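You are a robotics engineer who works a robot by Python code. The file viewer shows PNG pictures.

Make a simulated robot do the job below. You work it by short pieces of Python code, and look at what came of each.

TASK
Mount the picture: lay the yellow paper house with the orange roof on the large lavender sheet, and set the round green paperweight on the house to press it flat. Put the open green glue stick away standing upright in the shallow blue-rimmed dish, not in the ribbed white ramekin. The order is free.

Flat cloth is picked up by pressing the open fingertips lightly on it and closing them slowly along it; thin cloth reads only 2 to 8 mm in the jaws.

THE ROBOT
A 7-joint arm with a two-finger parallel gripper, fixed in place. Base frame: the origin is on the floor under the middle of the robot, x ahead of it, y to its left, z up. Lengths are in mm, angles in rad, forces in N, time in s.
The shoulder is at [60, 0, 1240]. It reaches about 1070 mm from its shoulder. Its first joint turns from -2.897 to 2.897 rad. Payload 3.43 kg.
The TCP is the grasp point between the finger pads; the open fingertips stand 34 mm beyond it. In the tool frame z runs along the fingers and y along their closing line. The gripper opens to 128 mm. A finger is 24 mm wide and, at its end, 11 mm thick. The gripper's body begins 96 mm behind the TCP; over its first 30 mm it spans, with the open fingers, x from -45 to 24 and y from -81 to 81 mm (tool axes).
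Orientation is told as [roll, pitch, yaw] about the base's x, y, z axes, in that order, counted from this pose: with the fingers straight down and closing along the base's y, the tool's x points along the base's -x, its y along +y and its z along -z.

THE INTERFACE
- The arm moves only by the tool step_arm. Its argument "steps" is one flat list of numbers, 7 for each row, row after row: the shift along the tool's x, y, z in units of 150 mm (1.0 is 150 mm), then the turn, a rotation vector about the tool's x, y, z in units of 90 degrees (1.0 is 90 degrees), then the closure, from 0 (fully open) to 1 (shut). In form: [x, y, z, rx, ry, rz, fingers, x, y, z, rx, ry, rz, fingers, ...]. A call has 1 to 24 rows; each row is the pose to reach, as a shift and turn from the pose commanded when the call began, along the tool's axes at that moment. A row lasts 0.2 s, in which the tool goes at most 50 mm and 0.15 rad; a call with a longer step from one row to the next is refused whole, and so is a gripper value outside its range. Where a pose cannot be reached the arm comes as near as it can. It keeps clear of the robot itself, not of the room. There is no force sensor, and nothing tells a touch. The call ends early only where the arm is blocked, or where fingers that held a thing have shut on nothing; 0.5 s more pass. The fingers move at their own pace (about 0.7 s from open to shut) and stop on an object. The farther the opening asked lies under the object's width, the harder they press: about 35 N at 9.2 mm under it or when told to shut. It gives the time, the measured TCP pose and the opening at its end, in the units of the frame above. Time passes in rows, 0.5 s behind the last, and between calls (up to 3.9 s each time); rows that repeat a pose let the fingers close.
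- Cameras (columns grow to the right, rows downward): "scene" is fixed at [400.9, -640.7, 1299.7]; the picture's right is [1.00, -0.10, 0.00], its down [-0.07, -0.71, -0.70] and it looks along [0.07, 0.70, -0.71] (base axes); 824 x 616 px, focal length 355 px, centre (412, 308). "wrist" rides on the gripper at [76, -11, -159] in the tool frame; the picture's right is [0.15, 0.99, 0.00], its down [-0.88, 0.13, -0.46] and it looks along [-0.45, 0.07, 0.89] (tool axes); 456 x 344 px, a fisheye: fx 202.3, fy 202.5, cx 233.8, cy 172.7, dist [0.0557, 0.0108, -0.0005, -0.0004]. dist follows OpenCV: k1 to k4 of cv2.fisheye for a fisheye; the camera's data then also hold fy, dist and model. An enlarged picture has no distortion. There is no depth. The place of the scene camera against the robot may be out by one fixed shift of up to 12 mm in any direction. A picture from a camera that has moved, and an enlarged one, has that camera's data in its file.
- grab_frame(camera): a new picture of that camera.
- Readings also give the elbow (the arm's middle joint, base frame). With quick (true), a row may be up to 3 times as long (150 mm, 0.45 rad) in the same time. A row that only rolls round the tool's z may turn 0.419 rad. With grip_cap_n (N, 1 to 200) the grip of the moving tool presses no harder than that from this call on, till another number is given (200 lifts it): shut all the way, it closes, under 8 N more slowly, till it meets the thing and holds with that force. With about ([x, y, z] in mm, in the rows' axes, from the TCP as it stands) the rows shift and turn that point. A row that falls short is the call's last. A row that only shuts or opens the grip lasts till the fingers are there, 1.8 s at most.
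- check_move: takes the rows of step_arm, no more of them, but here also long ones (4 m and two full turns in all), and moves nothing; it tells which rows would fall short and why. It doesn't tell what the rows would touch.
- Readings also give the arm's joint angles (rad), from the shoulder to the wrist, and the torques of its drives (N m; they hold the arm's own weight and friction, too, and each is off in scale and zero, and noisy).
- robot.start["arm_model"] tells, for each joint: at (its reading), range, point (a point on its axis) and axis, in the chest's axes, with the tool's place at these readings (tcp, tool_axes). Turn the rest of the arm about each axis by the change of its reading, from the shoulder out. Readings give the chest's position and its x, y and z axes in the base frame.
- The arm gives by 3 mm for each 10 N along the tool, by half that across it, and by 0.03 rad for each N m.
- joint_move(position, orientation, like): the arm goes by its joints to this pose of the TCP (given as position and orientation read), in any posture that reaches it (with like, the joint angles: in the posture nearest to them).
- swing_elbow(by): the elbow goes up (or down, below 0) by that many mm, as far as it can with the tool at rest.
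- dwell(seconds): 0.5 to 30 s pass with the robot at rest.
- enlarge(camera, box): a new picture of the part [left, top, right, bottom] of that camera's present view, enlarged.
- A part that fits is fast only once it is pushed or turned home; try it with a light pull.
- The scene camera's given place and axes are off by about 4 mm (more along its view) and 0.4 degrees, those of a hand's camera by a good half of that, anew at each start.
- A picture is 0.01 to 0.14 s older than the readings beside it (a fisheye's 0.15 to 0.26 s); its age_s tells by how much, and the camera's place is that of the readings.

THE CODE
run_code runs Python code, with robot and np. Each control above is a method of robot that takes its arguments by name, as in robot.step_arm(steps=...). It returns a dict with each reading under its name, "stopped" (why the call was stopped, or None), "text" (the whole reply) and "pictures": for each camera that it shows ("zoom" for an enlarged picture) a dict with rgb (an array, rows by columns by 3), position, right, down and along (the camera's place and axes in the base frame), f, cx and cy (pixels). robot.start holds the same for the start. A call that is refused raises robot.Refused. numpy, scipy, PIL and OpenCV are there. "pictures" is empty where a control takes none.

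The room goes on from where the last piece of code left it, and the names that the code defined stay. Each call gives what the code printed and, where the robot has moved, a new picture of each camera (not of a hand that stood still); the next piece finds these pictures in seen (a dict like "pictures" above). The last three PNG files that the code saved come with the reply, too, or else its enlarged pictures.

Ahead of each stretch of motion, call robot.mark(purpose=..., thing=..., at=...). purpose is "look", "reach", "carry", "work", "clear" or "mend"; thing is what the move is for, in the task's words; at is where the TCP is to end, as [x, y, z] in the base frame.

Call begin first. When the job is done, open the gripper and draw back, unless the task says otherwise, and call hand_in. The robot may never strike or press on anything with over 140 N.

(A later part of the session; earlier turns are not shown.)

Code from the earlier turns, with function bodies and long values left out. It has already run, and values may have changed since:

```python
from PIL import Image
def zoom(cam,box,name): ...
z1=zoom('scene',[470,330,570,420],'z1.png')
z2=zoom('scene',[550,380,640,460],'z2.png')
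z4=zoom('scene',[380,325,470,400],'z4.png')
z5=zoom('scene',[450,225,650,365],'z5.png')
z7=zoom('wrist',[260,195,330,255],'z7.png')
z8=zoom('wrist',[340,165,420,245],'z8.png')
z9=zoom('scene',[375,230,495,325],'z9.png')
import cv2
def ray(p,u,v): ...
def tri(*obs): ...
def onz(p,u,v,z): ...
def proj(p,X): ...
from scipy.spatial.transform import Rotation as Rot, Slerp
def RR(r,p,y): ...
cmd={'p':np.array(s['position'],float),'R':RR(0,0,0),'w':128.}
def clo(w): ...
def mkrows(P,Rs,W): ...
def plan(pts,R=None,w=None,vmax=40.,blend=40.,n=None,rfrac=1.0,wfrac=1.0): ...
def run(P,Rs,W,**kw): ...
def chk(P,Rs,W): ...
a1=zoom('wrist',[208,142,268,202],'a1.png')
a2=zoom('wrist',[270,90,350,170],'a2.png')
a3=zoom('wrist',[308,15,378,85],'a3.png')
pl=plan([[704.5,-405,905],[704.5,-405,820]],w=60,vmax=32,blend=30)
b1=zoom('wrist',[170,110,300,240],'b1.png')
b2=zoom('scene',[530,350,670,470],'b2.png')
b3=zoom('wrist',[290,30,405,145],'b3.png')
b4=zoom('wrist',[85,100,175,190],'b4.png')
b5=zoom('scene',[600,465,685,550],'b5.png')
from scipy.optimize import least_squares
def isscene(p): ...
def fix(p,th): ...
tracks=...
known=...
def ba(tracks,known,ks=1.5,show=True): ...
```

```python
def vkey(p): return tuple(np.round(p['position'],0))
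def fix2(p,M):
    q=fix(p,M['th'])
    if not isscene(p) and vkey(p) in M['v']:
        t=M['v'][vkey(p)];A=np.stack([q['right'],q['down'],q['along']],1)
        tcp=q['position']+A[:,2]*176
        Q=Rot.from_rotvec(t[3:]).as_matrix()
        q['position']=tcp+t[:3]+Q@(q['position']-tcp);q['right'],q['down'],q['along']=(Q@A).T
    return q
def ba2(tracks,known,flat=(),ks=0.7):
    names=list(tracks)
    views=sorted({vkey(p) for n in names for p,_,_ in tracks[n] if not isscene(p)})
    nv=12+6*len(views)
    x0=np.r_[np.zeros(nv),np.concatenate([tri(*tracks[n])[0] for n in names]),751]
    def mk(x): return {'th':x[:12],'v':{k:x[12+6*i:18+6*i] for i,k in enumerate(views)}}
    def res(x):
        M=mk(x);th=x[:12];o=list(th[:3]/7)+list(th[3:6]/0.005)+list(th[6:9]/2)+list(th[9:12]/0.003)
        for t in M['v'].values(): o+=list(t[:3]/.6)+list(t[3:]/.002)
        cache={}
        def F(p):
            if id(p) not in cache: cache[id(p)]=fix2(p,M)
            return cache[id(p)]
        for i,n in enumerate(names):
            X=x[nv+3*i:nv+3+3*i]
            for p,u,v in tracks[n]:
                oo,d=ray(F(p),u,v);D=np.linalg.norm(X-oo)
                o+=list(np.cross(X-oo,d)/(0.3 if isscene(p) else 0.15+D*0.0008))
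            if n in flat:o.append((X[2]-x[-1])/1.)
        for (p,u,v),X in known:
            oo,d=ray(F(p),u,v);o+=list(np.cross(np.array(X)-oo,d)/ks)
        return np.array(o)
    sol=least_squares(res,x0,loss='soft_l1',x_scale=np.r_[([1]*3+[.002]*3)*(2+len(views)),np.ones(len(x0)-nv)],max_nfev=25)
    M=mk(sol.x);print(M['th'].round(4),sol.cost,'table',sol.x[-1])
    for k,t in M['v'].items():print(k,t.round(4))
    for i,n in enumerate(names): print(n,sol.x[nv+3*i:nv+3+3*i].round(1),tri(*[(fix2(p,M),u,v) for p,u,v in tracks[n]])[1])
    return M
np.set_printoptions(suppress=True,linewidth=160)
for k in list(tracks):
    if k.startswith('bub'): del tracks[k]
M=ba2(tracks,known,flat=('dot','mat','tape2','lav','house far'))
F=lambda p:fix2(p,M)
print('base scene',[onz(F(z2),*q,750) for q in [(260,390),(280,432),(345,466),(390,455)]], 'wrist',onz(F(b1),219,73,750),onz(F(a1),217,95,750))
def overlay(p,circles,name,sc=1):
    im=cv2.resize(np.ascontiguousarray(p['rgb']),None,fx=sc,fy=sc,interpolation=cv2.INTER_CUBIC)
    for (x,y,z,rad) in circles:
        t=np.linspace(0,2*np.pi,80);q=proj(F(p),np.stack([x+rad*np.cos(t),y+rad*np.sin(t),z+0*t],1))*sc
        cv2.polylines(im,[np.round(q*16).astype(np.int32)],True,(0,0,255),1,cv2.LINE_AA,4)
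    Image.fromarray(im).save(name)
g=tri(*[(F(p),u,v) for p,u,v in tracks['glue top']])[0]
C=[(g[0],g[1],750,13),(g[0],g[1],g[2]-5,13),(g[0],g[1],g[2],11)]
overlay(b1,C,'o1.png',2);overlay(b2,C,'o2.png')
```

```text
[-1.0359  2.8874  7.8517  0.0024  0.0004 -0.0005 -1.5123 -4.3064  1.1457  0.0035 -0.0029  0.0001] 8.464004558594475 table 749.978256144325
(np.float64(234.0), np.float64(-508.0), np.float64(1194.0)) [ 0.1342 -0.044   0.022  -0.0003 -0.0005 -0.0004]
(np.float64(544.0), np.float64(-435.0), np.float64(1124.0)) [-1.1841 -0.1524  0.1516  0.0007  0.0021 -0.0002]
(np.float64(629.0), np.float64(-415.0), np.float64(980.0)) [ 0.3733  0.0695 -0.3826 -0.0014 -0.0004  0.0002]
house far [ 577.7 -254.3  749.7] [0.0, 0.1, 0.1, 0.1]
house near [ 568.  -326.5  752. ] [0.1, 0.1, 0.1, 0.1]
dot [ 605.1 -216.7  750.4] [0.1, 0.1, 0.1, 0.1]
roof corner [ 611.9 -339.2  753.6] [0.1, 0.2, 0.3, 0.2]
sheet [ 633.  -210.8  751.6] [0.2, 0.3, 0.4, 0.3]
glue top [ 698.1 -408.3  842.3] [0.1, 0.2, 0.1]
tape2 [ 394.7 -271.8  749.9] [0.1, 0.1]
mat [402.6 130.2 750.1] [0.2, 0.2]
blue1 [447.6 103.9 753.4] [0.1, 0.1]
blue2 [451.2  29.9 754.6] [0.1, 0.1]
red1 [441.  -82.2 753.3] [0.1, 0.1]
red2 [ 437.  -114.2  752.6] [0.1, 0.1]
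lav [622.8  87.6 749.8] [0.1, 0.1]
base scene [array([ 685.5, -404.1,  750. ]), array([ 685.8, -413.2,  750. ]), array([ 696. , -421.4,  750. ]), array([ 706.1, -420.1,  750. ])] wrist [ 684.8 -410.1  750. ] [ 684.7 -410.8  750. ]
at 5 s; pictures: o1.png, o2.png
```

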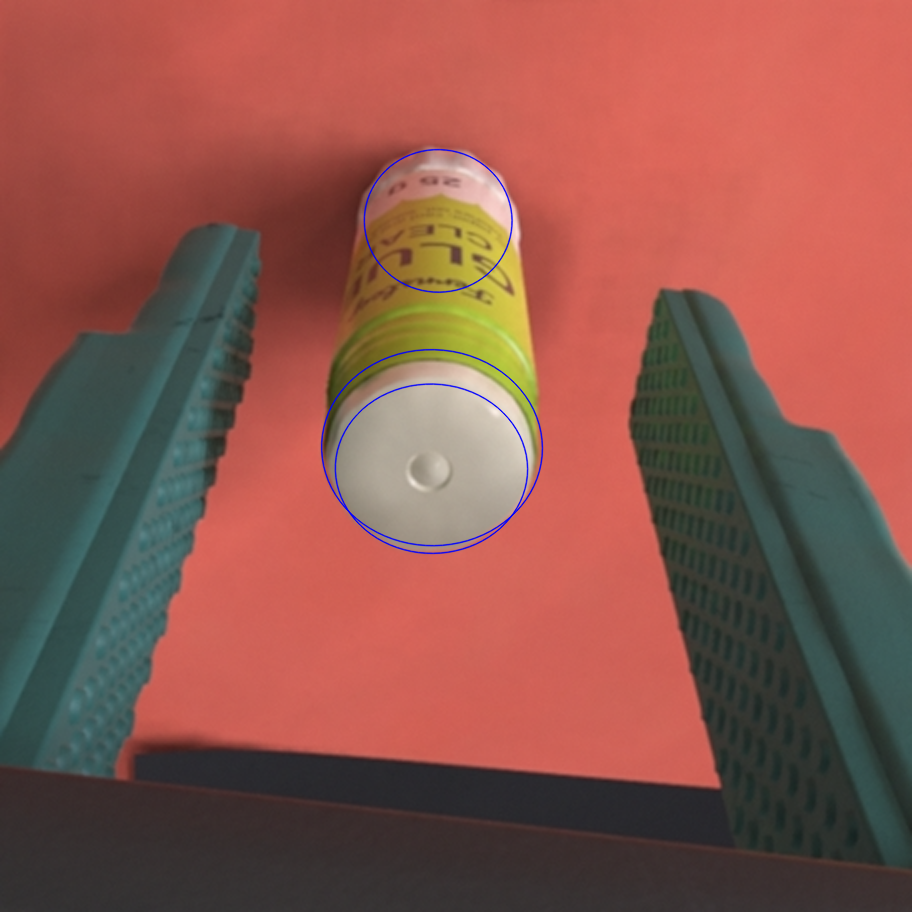

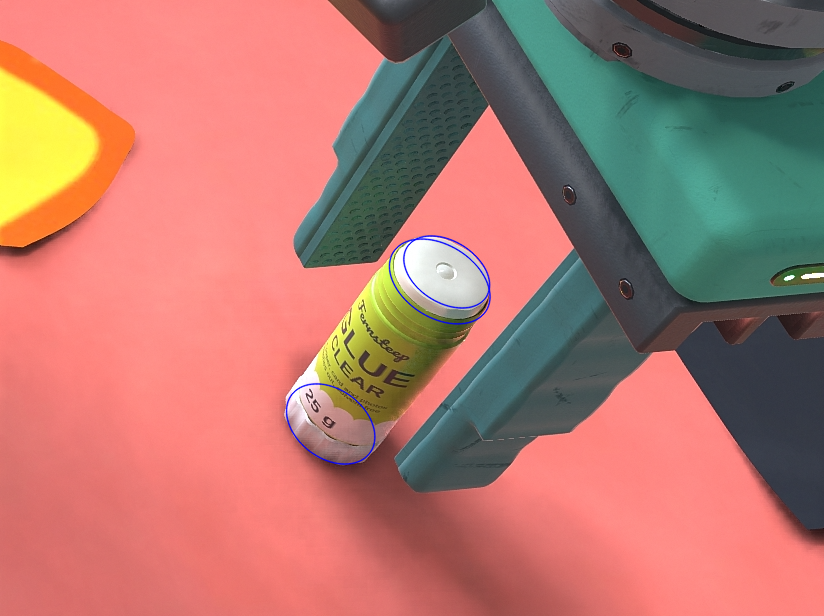

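```python
def fitcircle(obs,x0):
    def res(x):
        o=[]
        for p,u,v in obs:
            oo,d=ray(F(p),u,v);X=oo+d*(x[2]-oo[2])/d[2];o.append(np.hypot(X[0]-x[0],X[1]-x[1])-x[3])
        return o
    sol=least_squares(res,x0);return sol.x.round(1),np.abs(sol.fun).max().round(2)
rim=[(z4,*q) for q in [(195,280),(584,280),(385,123),(390,435),(235,377),(540,378),(237,182),(540,182)]]+[(a3,*q) for q in [(230,132),(309,225),(160,391),(89,295),(130,187),(265,337),(108,368),(290,163)]]
print(fitcircle(rim,[455,-265,785,42]))
bot=[(z4,*q) for q in [(281,335),(495,335),(388,249),(388,420),(310,278),(470,280)]]+[(a3,*q) for q in [(188,212),(222,260),(150,344),(110,298),(135,240),(203,315)]]
print(fitcircle(bot,[455,-265,755,22]))
rc=fitcircle(rim,[455,-265,785,42])[0];bc=fitcircle(bot,[455,-265,755,22])[0]
overlay(z4,[rc,bc],'o1.png');overlay(a3,[rc,bc],'o2.png',2)
```

```text
(array([ 454.8, -261. ,  780.2,   41.9]), np.float64(0.9))
(array([ 454.9, -261.2,  758.9,   23. ]), np.float64(1.05))
at 5 s; pictures: o1.png, o2.png
```

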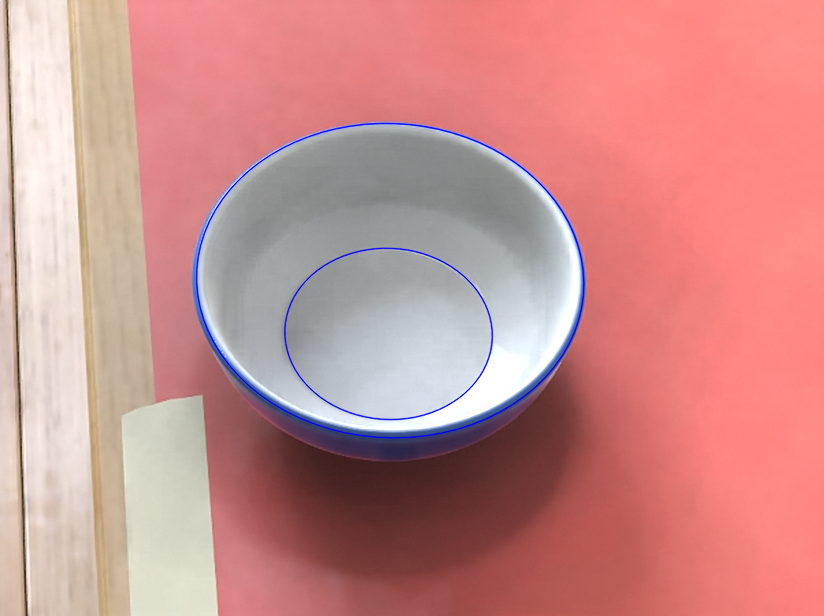

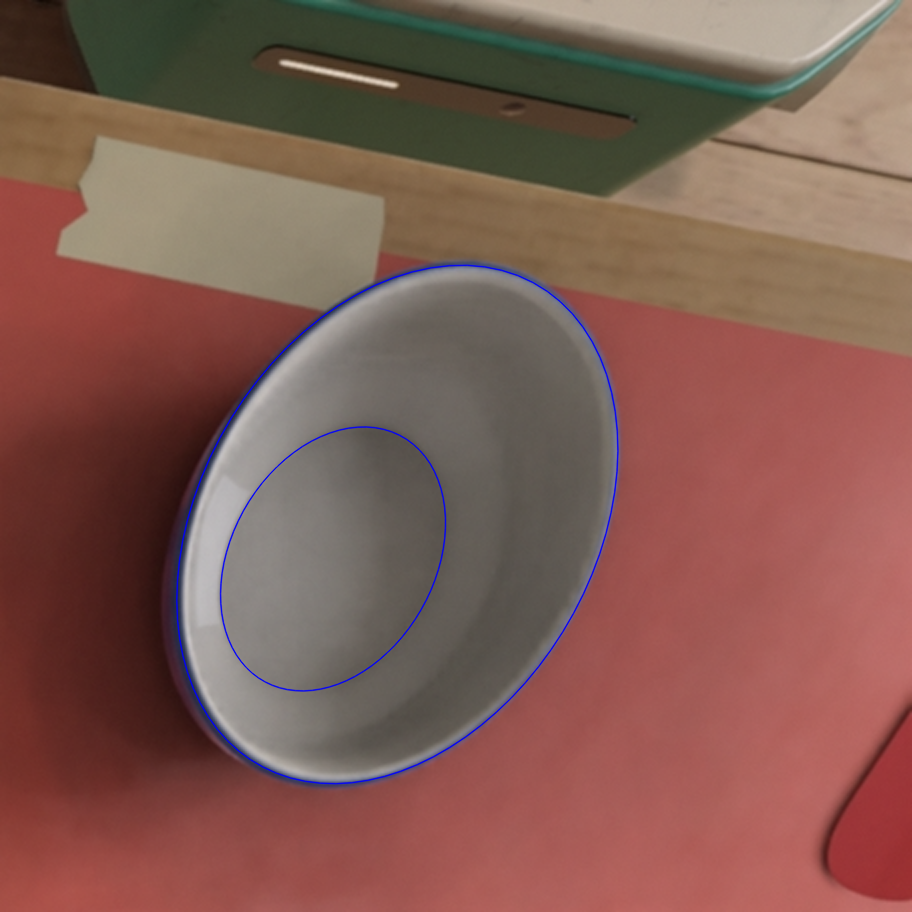

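```python
robot.mark(purpose='reach',thing='open green glue stick',at=[698.3,-408.3,820])
g=np.array([698.3,-408.3,820]);R=cmd['R']
r=run([(cmd['p']+g)/2,g,g,g],[R]*4,[52,42,32,0],grip_cap_n=15)
c1=zoom('scene',[530,350,670,470],'c1.png')
```

```text
rows 4 cmd [ 698.3 -408.3  820. ] w 0 | pos [699.4, -407.5, 820.2] [0.004, 0.0, -0.001] grip 25.9 stopped None 
  tq [-0.78, 35.1, -8.38, 2.51, 0.06, 0.14, -0.06] q [0.145, 1.33, 1.567, 0.878, -1.381, -1.422, -1.038] elbow [472.6, -101.1, 1136.6]
c1.png (616, 824, 3) {'position': array([ 400.9, -640.7, 1299.7]), 'right': array([ 0.9955, -0.0952,  0.    ]), 'down': array([-0.0679, -0.7102, -0.7008]), 'along': array([ 0.0667,  0.6976, -0.7134]), 'f': 1820.3, 'cx': -553.1, 'cy': -215.6, 'age_s': 0.109}
at 7 s; pictures: scene, wrist, c1.png
```

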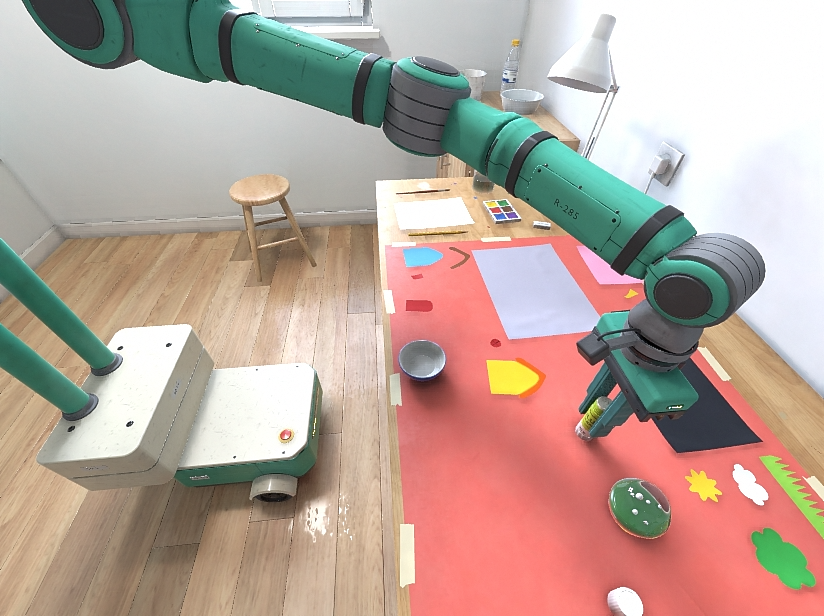

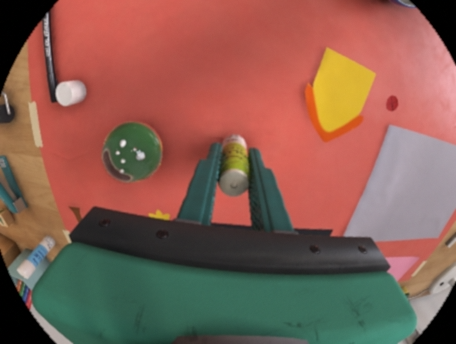

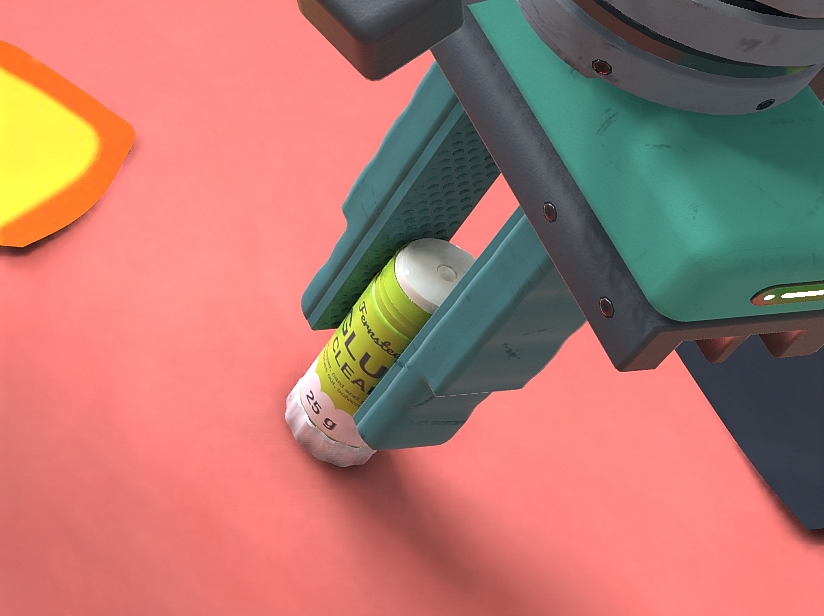

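```python
c2=zoom('wrist',[170,110,300,240],'c2.png')
pl=plan([[698.3,-408.3,890],[454.8,-261,890],[454.8,-261,831]],vmax=38,blend=35)
chk(*pl)
robot.mark(purpose='carry',thing='open green glue stick',at=[454.8,-261,826])
r=run(*pl)
d1=zoom('wrist',[170,90,300,220],'d1.png')
d2=zoom('scene',[370,300,490,400],'d2.png')
```

```text
c2.png (456, 456, 3) {'position': array([ 621.9, -418.9,  979.7]), 'right': array([-0.1457,  0.9894,  0.0024]), 'down': array([0.8811, 0.1287, 0.4551]), 'along': array([ 0.4499,  0.0684, -0.8905]), 'f': 667.4, 'cx': 223.3, 'cy': 219.3, 'age_s': 0.18}
every row is in reach
rows 14 cmd [ 454.8 -261.   831. ] w 0 | pos [454.3, -261.2, 831.6] [0.004, 0.0, -0.001] grip 25.9 stopped None 
  tq [-1.41, 23.59, -11.2, 4.23, -0.01, 0.18, -0.03] q [-0.403, 1.286, 1.765, 2.042, -1.23, -1.538, -1.676] elbow [456.8, 126.5, 1105.9]
d1.png (456, 456, 3) {'position': array([ 378.1, -272.1,  991.3]), 'right': array([-0.1467,  0.9891,  0.0035]), 'down': array([0.8804, 0.1289, 0.4562]), 'along': array([ 0.4508,  0.07  , -0.8899]), 'f': 655.9, 'cx': 223.3, 'cy': 292.5, 'age_s': 0.191}
d2.png (616, 824, 3) {'position': array([ 400.9, -640.7, 1299.7]), 'right': array([ 0.9955, -0.0952,  0.    ]), 'down': array([-0.0679, -0.7102, -0.7008]), 'along': array([ 0.0667,  0.6976, -0.7134]), 'f': 2184.4, 'cx': 301.1, 'cy': 49.3, 'age_s': 0.053}
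at 10 s; pictures: scene, wrist, c2.png, d1.png, d2.png
```

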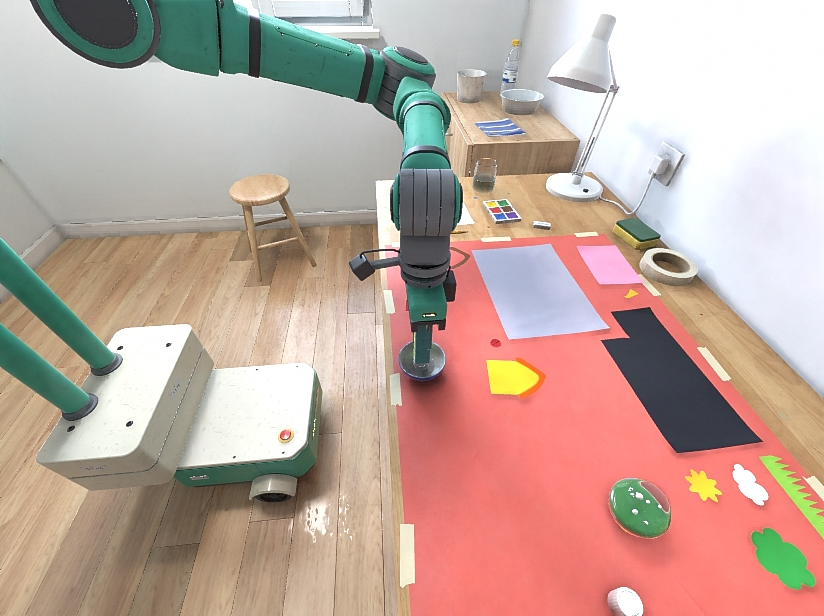

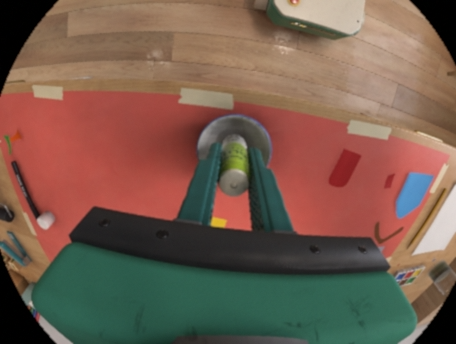

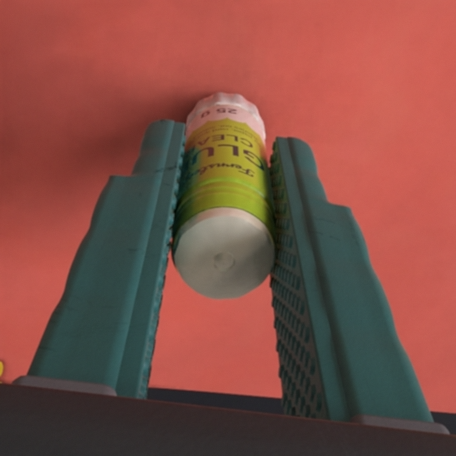

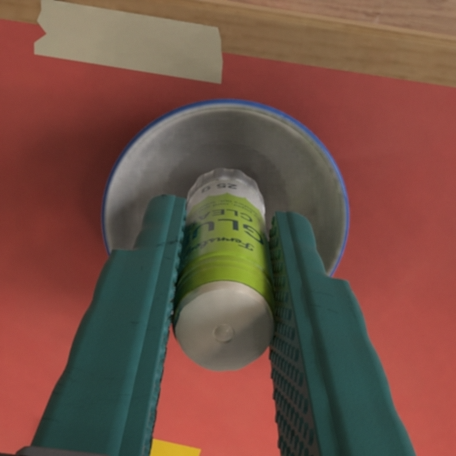

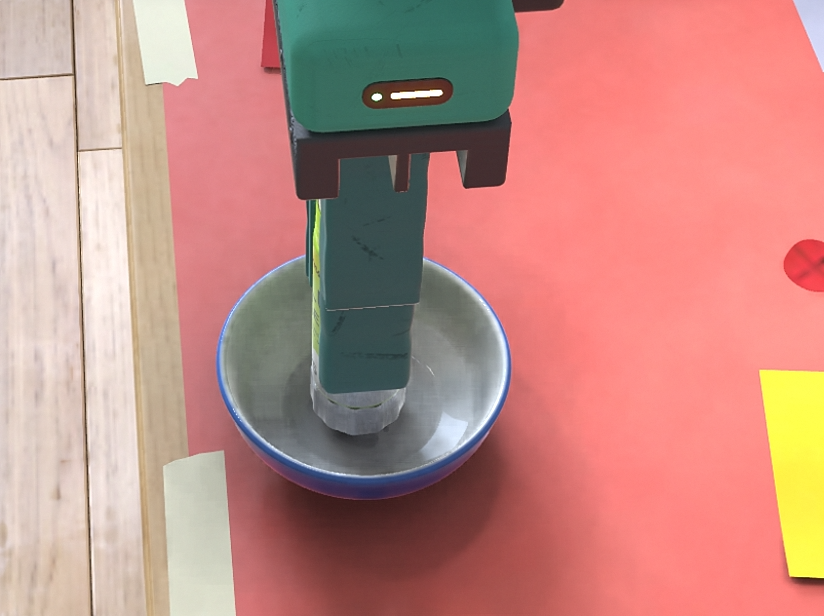

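```python
rim2=rim[:8]+[(d1,*q) for q in [(104,220),(125,152),(170,113),(222,101),(290,118),(335,167),(348,220),(335,268)]]
rc=fitcircle(rim2,[455,-265,785,42]);print(rc)
for z in (754,756,758,760): print(z,(onz(F(z4),388,249,z)+onz(F(z4),388,420,z))/2)
robot.mark(purpose='carry',thing='open green glue stick',at=[455.3,-261,825.5])
R=cmd['R']
r=run([[455.3,-261,828.5],[455.3,-261,826.7],[455.3,-261,825.5]],[R]*3,[0]*3)
e1=zoom('wrist',[170,90,300,220],'e1.png')
e2=zoom('scene',[370,300,490,400],'e2.png')
```

```text
(array([ 454.7, -261.4,  780.9,   41.6]), np.float64(1.03))
754 [ 455.35 -258.05  754.  ]
756 [ 455.15 -259.45  756.  ]
758 [ 454.95 -260.85  758.  ]
760 [ 454.75 -262.25  760.  ]
rows 3 cmd [ 455.3 -261.   825.5] w 0 | pos [456.2, -260.5, 827.4] [0.004, 0.0, -0.001] grip 25.9 stopped None 
  tq [-1.31, 22.25, -9.71, 4.23, 0.08, 0.34, 0.01] q [-0.401, 1.281, 1.77, 2.037, -1.223, -1.534, -1.672] elbow [455.8, 124.7, 1109.1]
e1.png (456, 456, 3) {'position': array([ 379.1, -272.4,  985.8]), 'right': array([-0.1476,  0.9891,  0.0046]), 'down': array([0.8803, 0.1293, 0.4565]), 'along': array([ 0.451 ,  0.0714, -0.8896]), 'f': 655.9, 'cx': 223.3, 'cy': 292.5, 'age_s': 0.195}
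e2.png (616, 824, 3) {'position': array([ 400.9, -640.7, 1299.7]), 'right': array([ 0.9955, -0.0952,  0.    ]), 'down': array([-0.0679, -0.7102, -0.7008]), 'along': array([ 0.0667,  0.6976, -0.7134]), 'f': 2184.4, 'cx': 301.1, 'cy': 49.3, 'age_s': 0.056}
at 11 s; pictures: scene, wrist, e1.png, e2.png
```

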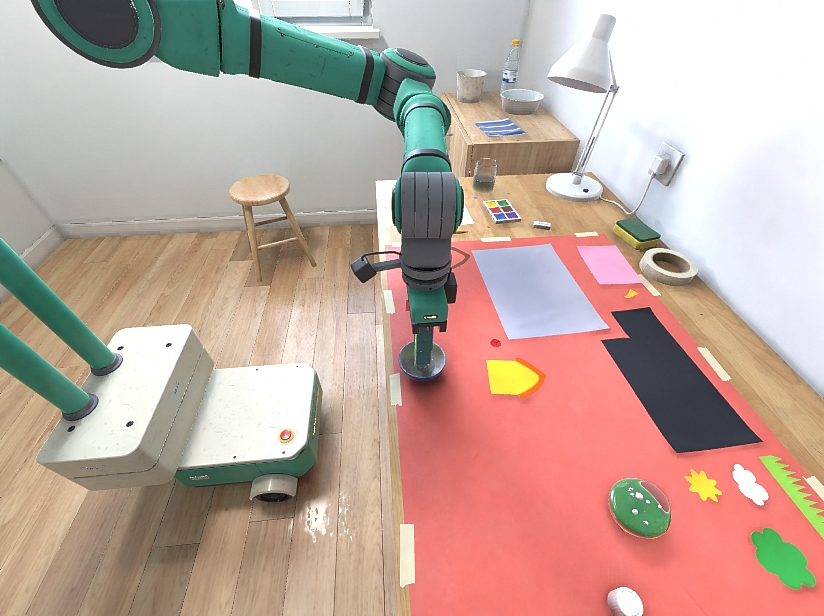

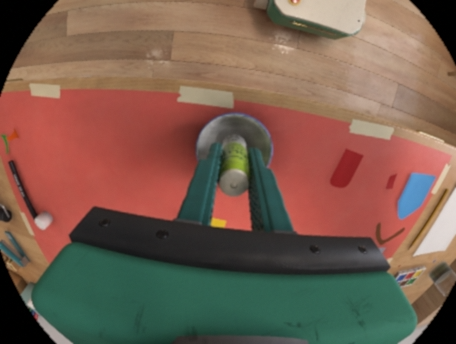

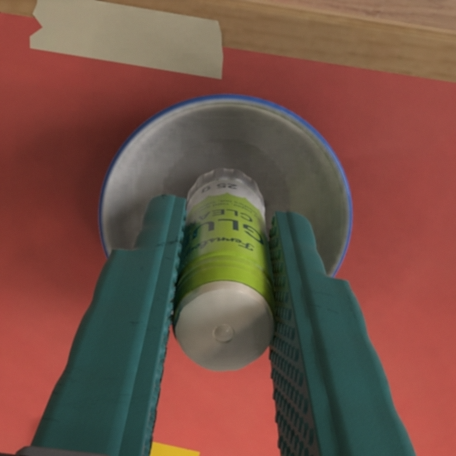

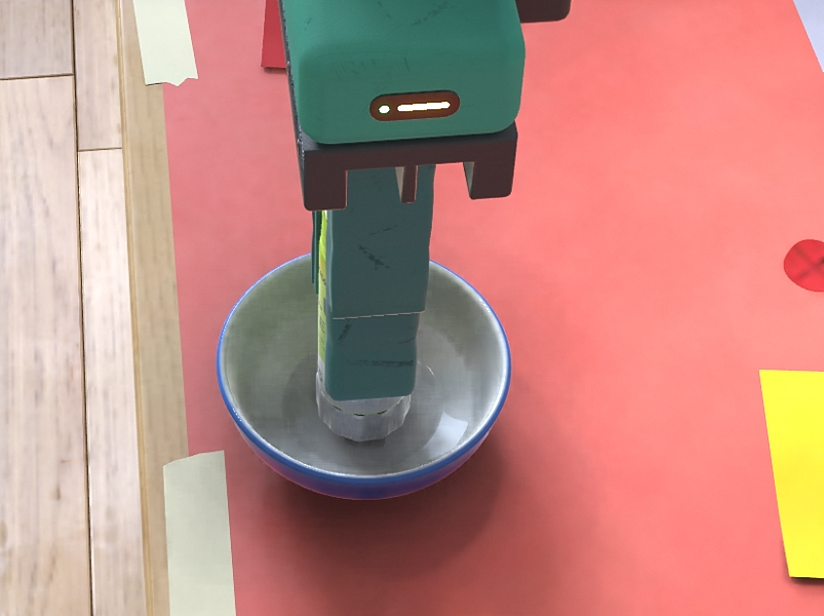

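```python
A=np.array([577.7,-254.3]);B=np.array([568.,-326.5]);mid=(A+B)/2;ey=(A-B)/np.linalg.norm(A-B);ex=np.array([ey[1],-ey[0]]);yawh=np.arctan2(ex[1],ex[0]);print(mid,ex,yawh)
for q in [(183,206),(216,435),(380,195),(400,189),(402,462),(442,466),(590,315),(362,211),(385,442)]:
    X=onz(F(z1),*q,752)[:2]-mid;print(q,round(X@ex,1),round(X@ey,1))
p0=cmd['p'].copy();R=cmd['R']
robot.mark(purpose='clear',thing='open green glue stick',at=[456,-261,890])
P=[p0+[0,0,.5],p0+[0,0,1],p0+[0,0,2],p0+[0,0,8],p0+[0,0,24],p0+[0,0,45],p0+[0,0,60],p0+[0,0,65]]
r=run(P,[R]*8,[30,42,54,60,66,70,70,70])
```

```text
[ 572.85 -290.4 ] [ 0.99109553 -0.13315272] -0.13354935489729905
(183, 206) -0.6 34.6
(216, 435) -0.0 -36.3
(380, 195) 53.8 40.4
(400, 189) 59.7 42.7
(402, 462) 45.7 -42.3
(442, 466) 55.5 -43.0
(590, 315) 102.5 3.5
(362, 211) 48.0 34.9
(385, 442) 42.3 -36.7
rows 8 cmd [ 455.3 -261.   890.5] w 70 | pos [456.6, -259.6, 892.2] [0.004, -0.002, 0.001] grip 69.9 stopped None 
  tq [-0.64, 23.95, -10.94, 3.22, -0.03, 0.09, -0.03] q [-0.396, 1.349, 1.665, 2.089, -1.33, -1.604, -1.698] elbow [465.3, 125.3, 1139.0]
at 14 s; pictures: scene, wrist
```

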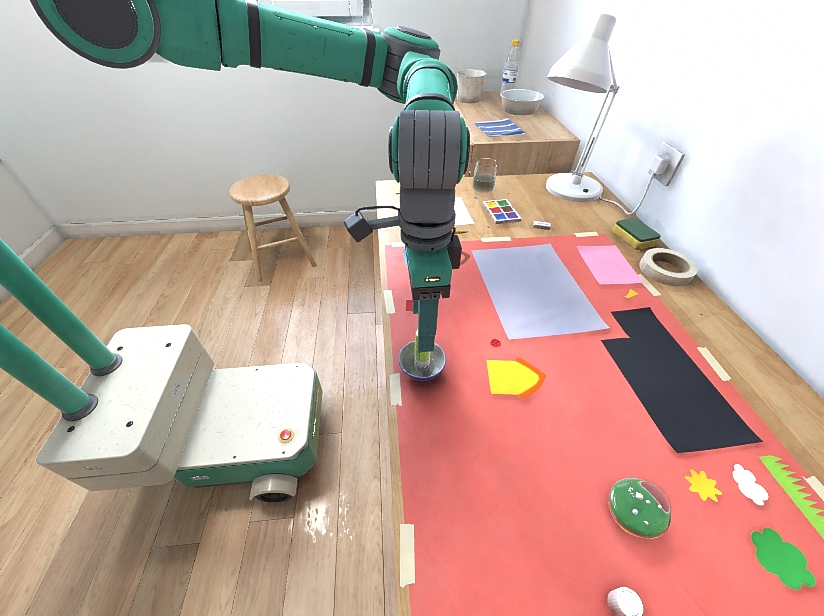

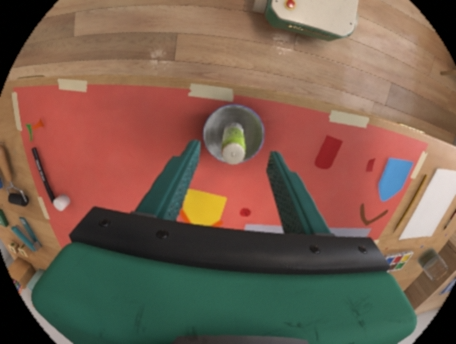

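```python
gh=mid+ex*30
pl=plan([[gh[0],gh[1],885],[gh[0],gh[1],800]],R=RR(0,0,yawh),w=86,vmax=36,blend=60,rfrac=0.7,wfrac=0.7)
chk(*pl)
robot.mark(purpose='reach',thing='yellow paper house with the orange roof',at=[gh[0],gh[1],784])
r=run(*pl)
f1=zoom('wrist',[165,80,305,220],'f1.png')
f2=zoom('scene',[460,320,580,410],'f2.png')
```

```text
every row is in reach
rows 9 cmd [ 602.6 -294.4  800. ] w 86 | pos [603.2, -295.8, 800.5] [-0.003, 0.001, -0.132] grip 86.4 stopped None 
  tq [-0.7, 28.72, -11.18, 3.56, 0.14, 0.2, -0.08] q [-0.255, 1.285, 1.696, 1.539, -1.288, -1.442, -1.187] elbow [473.9, 64.9, 1114.0]
f1.png (456, 456, 3) {'position': array([ 525.4, -294. ,  960. ]), 'right': array([-0.0127,  0.9999, -0.0019]), 'down': array([0.891 , 0.0122, 0.4537]), 'along': array([ 0.4537,  0.0041, -0.8911]), 'f': 598.5, 'cx': 223.7, 'cy': 305.2, 'age_s': 0.194}
f2.png (616, 824, 3) {'position': array([ 400.9, -640.7, 1299.7]), 'right': array([ 0.9955, -0.0952,  0.    ]), 'down': array([-0.0679, -0.7102, -0.7008]), 'along': array([ 0.0667,  0.6976, -0.7134]), 'f': 2427.1, 'cx': -327.2, 'cy': -82.1, 'age_s': 0.089}
at 16 s; pictures: scene, wrist, f1.png, f2.png
```

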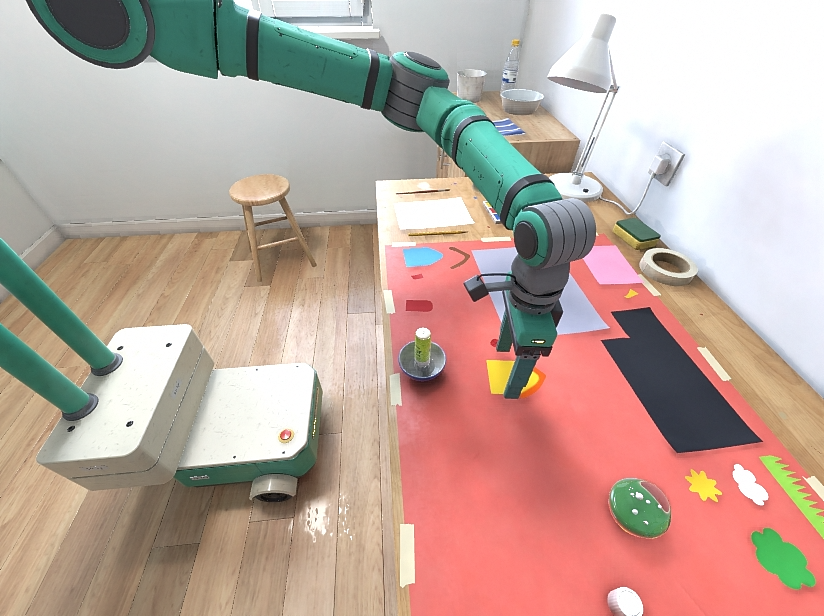

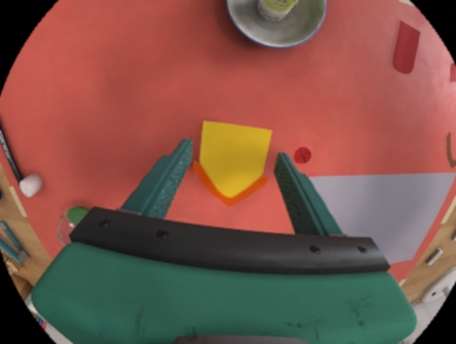

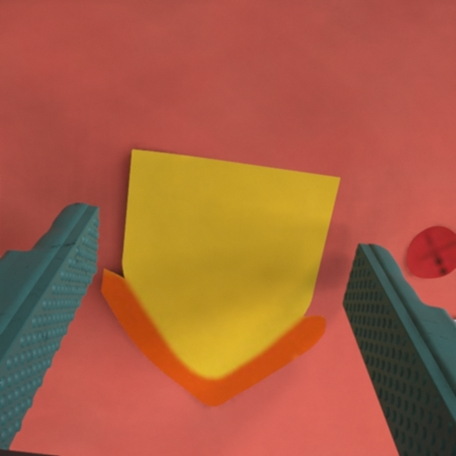

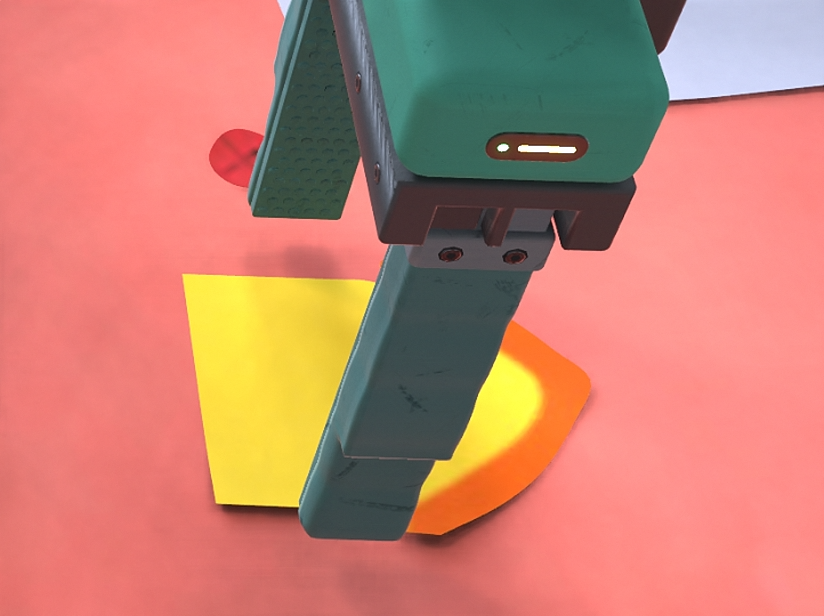

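```python
tracks['house far'].append((f1,340,177.5));tracks['house near'].append((f1,132,149.5));tracks['dot'].append((f1,434,252));tracks['roof corner'].append((f1,104,268))
tracks['roof2']=[(z1,442,466),(f1,102,290),(b3,41,287),(a2,42,250)]
tracks['peak']=[(z1,591,315),(f1,214,406),(b3,87,419),(a2,106,387)]
tracks['eave far']=[(z1,384,191),(f1,322,317),(b3,206,342),(a2,236,305)]
Rm=RR(*r['orientation']);pm=np.array(r['position'])
known2=known+[((f1,97,207),pm+Rm@[12,-44,34]),((f1,359,244),pm+Rm@[12,44,34]),((f2,252,216),pm+Rm@[12,44,34]),((f2,340,219),pm+Rm@[-12,44,34])]
M=ba2(tracks,known2,flat=('dot','mat','tape2','lav','house far'))
for (p,u,v),X in known2: print(np.round(X,1),onz(F(p),u,v,X[2]))
```

```text
[ 2.5391  4.9558 11.6398  0.0029 -0.0017 -0.0011 -1.2753 -3.6654  2.8134  0.0023 -0.005  -0.0007] 22.37950195809573 table 749.8052735485805
(np.float64(234.0), np.float64(-508.0), np.float64(1194.0)) [ 0.2096  0.0678 -0.0739 -0.0005 -0.0004 -0.0006]
(np.float64(525.0), np.float64(-294.0), np.float64(960.0)) [ 1.3187 -0.1377  0.516   0.     -0.0001 -0.0001]
(np.float64(544.0), np.float64(-435.0), np.float64(1124.0)) [-1.8358 -0.0535 -0.1422  0.0004  0.001  -0.0001]
(np.float64(629.0), np.float64(-415.0), np.float64(980.0)) [-0.2677 -0.0595 -0.498  -0.0011 -0.0001  0.0006]
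house far [ 578.9 -255.5  749.5] [0.1, 0.1, 0.1, 0.1, 0.1]
house near [ 569.4 -327.4  751.9] [0.2, 0.3, 0.1, 0.1, 0.2]
dot [ 606.1 -218.3  750.2] [0.1, 0.1, 0.0, 0.1, 0.1]
roof corner [ 612.8 -340.   753.5] [0.1, 0.4, 0.4, 0.2, 0.2]
sheet [ 633.8 -212.2  751.2] [0.3, 0.3, 0.3, 0.2]
glue top [ 698.8 -408.3  841.3] [0.1, 0.2, 0.1]
tape2 [ 397.2 -273.2  749.9] [0.0, 0.0]
mat [404.2 126.6 749.7] [0.2, 0.2]
blue1 [449.2 101.6 752.2] [0.1, 0.1]
blue2 [452.9  28.1 753.2] [0.1, 0.1]
red1 [443.  -83.1 751.5] [0.2, 0.2]
red2 [ 439.1 -114.9  750.8] [0.2, 0.2]
lav [623.1  84.1 749.7] [0.2, 0.2]
roof2 [ 622.4 -341.7  752.7] [0.3, 0.3, 0.1, 0.1]
peak [ 677.1 -299.3  749.3] [0.5, 0.4, 0.3, 0.3]
eave far [ 633.6 -257.5  750.8] [0.8, 0.2, 0.6, 0.2]
[ 692.1 -435.5  785.8] [ 692.7 -435.8  785.8]
[ 692.1 -374.5  785.8] [ 692.6 -374.8  785.8]
[ 692.1 -374.5  785.8] [ 692.3 -374.5  785.8]
[ 716.1 -374.5  785.8] [ 716.  -375.   785.8]
[ 692.1 -435.5  785.8] [ 692.7 -435.5  785.8]
[ 585.5 -337.9  766.6] [ 585.2 -337.7  766.6]
[ 597.  -250.7  766.4] [ 597.1 -250.2  766.4]
[ 597.  -250.7  766.4] [ 596.5 -250.3  766.4]
[ 620.8 -253.9  766.4] [ 619.8 -253.5  766.4]
at 16 s; pictures: none, as the robot has not moved
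```

```python
R=cmd['R'];gx,gy=601.8,-294.6
robot.mark(purpose='reach',thing='yellow paper house with the orange roof',at=[gx,gy,782.6])
zs=[794,788,784.5,782.6,782.6,782.6,782.6,782.6,782.6,782.6]
ws=[83,79.5,79.5,79.5,79.5,76,72.5,69,65.5,62]
r=run([[gx,gy,z] for z in zs],[R]*len(zs),ws,grip_cap_n=12)
g1=zoom('wrist',[165,80,305,220],'g1.png')
g2=zoom('scene',[460,320,580,410],'g2.png')
```

```text
rows 10 cmd [ 601.8 -294.6  782.6] w 62 | pos [601.4, -294.0, 783.7] [-0.001, -0.001, -0.134] grip 60.0 stopped None 
  tq [-1.9, 25.91, -8.69, 2.76, 0.29, 0.14, -0.03] q [-0.25, 1.272, 1.717, 1.524, -1.276, -1.417, -1.183] elbow [470.6, 65.3, 1106.7]
g1.png (456, 456, 3) {'position': array([ 523.9, -294. ,  943.9]), 'right': array([-0.0105,  0.9999,  0.0011]), 'down': array([0.8898, 0.0088, 0.4562]), 'along': array([ 0.4561,  0.0058, -0.8899]), 'f': 598.5, 'cx': 223.7, 'cy': 305.2, 'age_s': 0.177}
g2.png (616, 824, 3) {'position': array([ 400.9, -640.7, 1299.7]), 'right': array([ 0.9955, -0.0952,  0.    ]), 'down': array([-0.0679, -0.7102, -0.7008]), 'along': array([ 0.0667,  0.6976, -0.7134]), 'f': 2427.1, 'cx': -327.2, 'cy': -82.1, 'age_s': 0.072}
at 26 s; pictures: scene, wrist, g1.png, g2.png
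```

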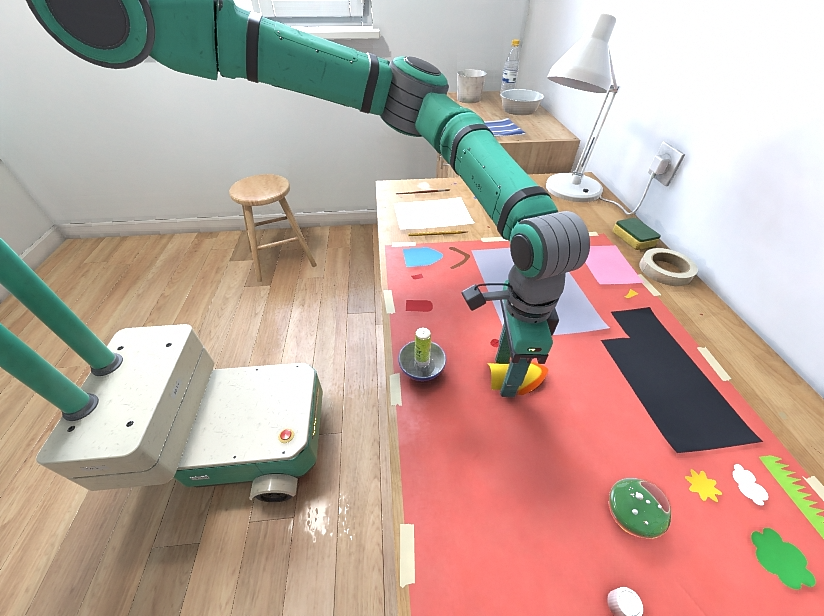

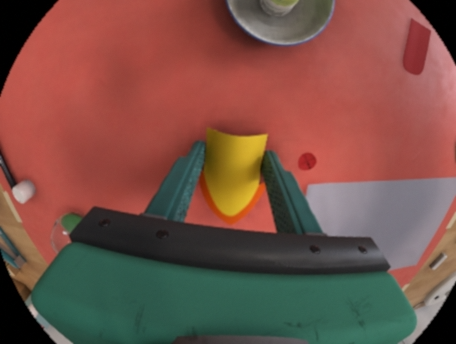

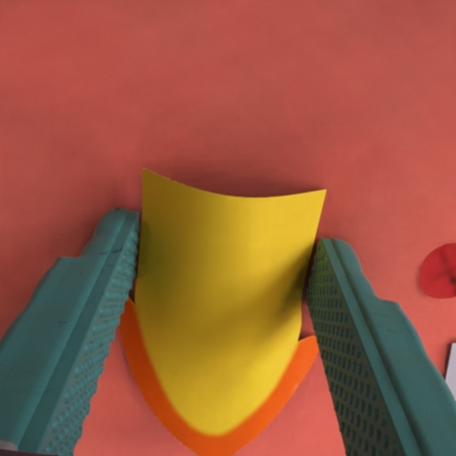

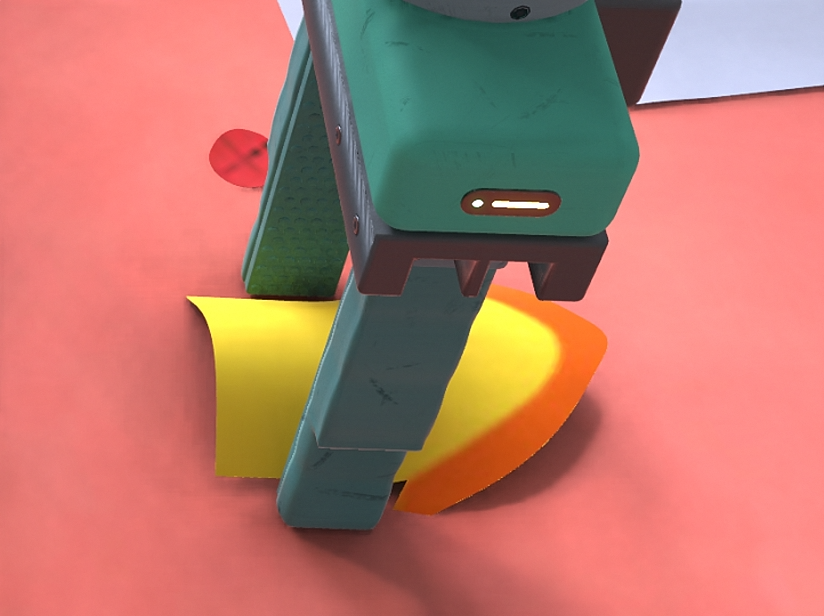

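```python
S=np.array([onz(F(z5),*q,751) for q in [(89,125),(414,96),(657,443),(243,490)]]);print(S,S.mean(0))
robot.mark(purpose='carry',thing='yellow paper house with the orange roof',at=[715,-62,785])
r=run([[gx,gy,786],[gx,gy,792],[gx+1,gy+2,802],[gx+3,gy+6,813],[gx+5,gy+10,820]],[R]*5,[62]*5)
h1=zoom('wrist',[165,80,305,220],'h1.png')
h2=zoom('scene',[460,310,580,400],'h2.png')
```

```text
[[ 622.5   81.3  751. ]
 [ 832.7   92.2  751. ]
 [ 844.4 -201.2  751. ]
 [ 634.2 -211.4  751. ]] [733.45  -59.775 751.   ]
rows 5 cmd [ 606.8 -284.6  820. ] w 62 | pos [606.5, -283.9, 820.3] [0.0, -0.003, -0.137] grip 59.6 stopped None 
  tq [-0.67, 28.7, -11.4, 3.14, 0.01, 0.02, 0.0] q [-0.279, 1.318, 1.691, 1.571, -1.312, -1.454, -1.185] elbow [474.3, 75.8, 1124.7]
h1.png (456, 456, 3) {'position': array([ 528.4, -284.1,  979.7]), 'right': array([-0.0098,  1.    ,  0.0005]), 'down': array([0.8897, 0.0084, 0.4565]), 'along': array([ 0.4565,  0.0049, -0.8897]), 'f': 598.5, 'cx': 223.7, 'cy': 305.2, 'age_s': 0.182}
h2.png (616, 824, 3) {'position': array([ 400.9, -640.7, 1299.7]), 'right': array([ 0.9955, -0.0952,  0.    ]), 'down': array([-0.0679, -0.7102, -0.7008]), 'along': array([ 0.0667,  0.6976, -0.7134]), 'f': 2427.1, 'cx': -327.2, 'cy': -13.7, 'age_s': 0.077}
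at 27 s; pictures: scene, wrist, h1.png, h2.png
```

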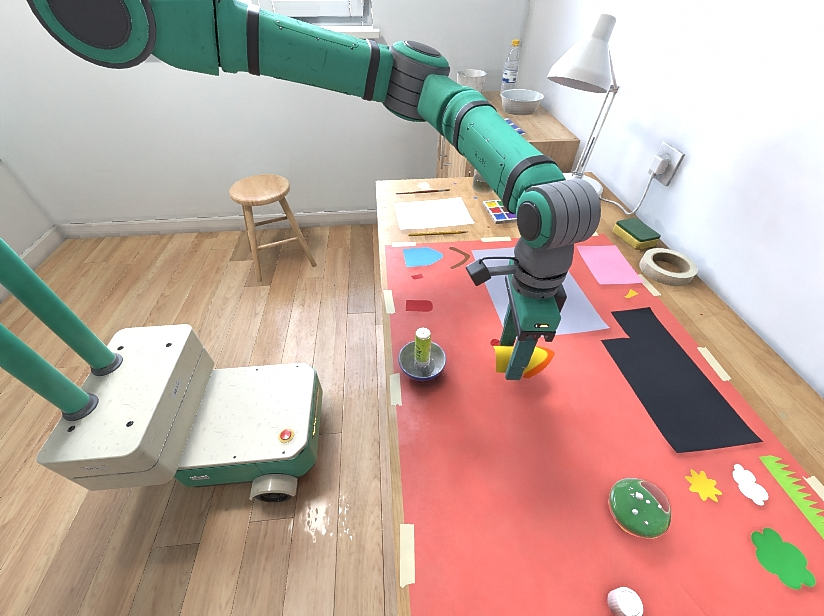

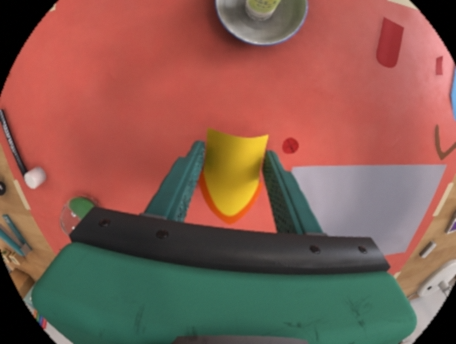

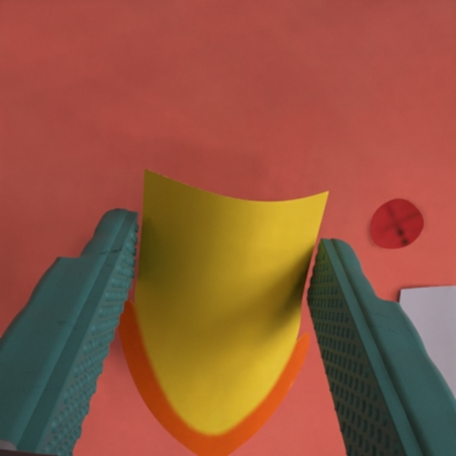

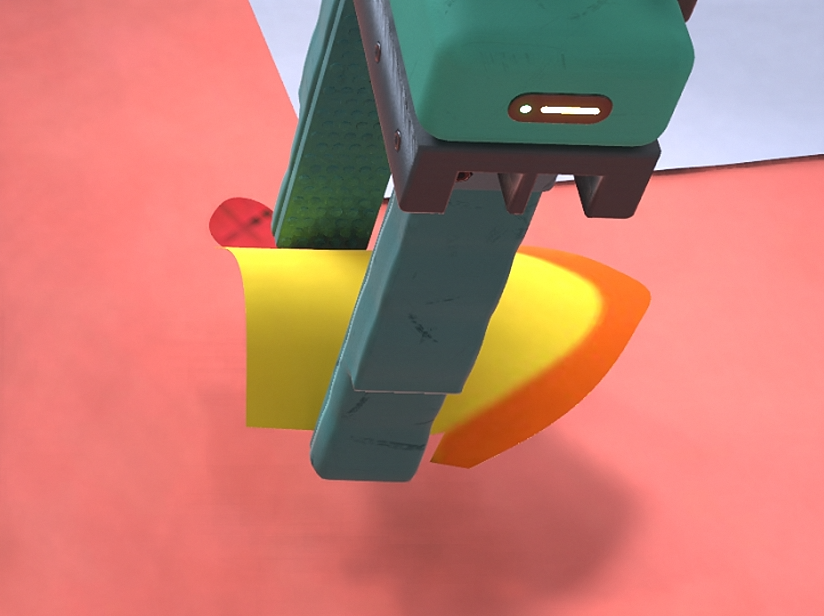

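```python
tx,ty=711.5,-61.
pl=plan([[tx,ty,824],[tx,ty,791]],R=RR(0,0,0.044),vmax=30,blend=30,rfrac=0.8)
P,Rs,W=pl;P+=[np.array([tx,ty,788.]),np.array([tx,ty,786.5])];Rs+=[Rs[-1]]*2;W+=[W[-1]]*2
chk(P,Rs,W)
robot.mark(purpose='carry',thing='yellow paper house with the orange roof',at=[tx,ty,786.5])
r=run(P,Rs,W)
i1=zoom('wrist',[165,80,305,220],'i1.png')
i2=zoom('scene',[480,240,600,330],'i2.png')
```

```text
every row is in reach
rows 15 cmd [711.5 -61.  786.5] w 62 | pos [712.6, -61.1, 787.7] [0.003, 0.003, 0.046] grip 59.9 stopped None 
  tq [-0.89, 30.19, -10.75, 3.15, 0.06, 0.14, -0.05] q [-0.574, 1.297, 1.705, 1.372, -1.325, -1.395, -0.885] elbow [432.7, 191.1, 1116.1]
i1.png (456, 456, 3) {'position': array([637.4, -75.9, 946.2]), 'right': array([-0.1929,  0.9813,  0.0046]), 'down': array([0.875 , 0.1699, 0.4535]), 'along': array([ 0.4442,  0.0915, -0.8913]), 'f': 598.5, 'cx': 223.7, 'cy': 305.2, 'age_s': 0.179}
i2.png (616, 824, 3) {'position': array([ 400.9, -640.7, 1299.7]), 'right': array([ 0.9955, -0.0952,  0.    ]), 'down': array([-0.0679, -0.7102, -0.7008]), 'along': array([ 0.0667,  0.6976, -0.7134]), 'f': 2427.1, 'cx': -464.1, 'cy': 465.4, 'age_s': 0.107}
at 31 s; pictures: scene, wrist, i1.png, i2.png
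```

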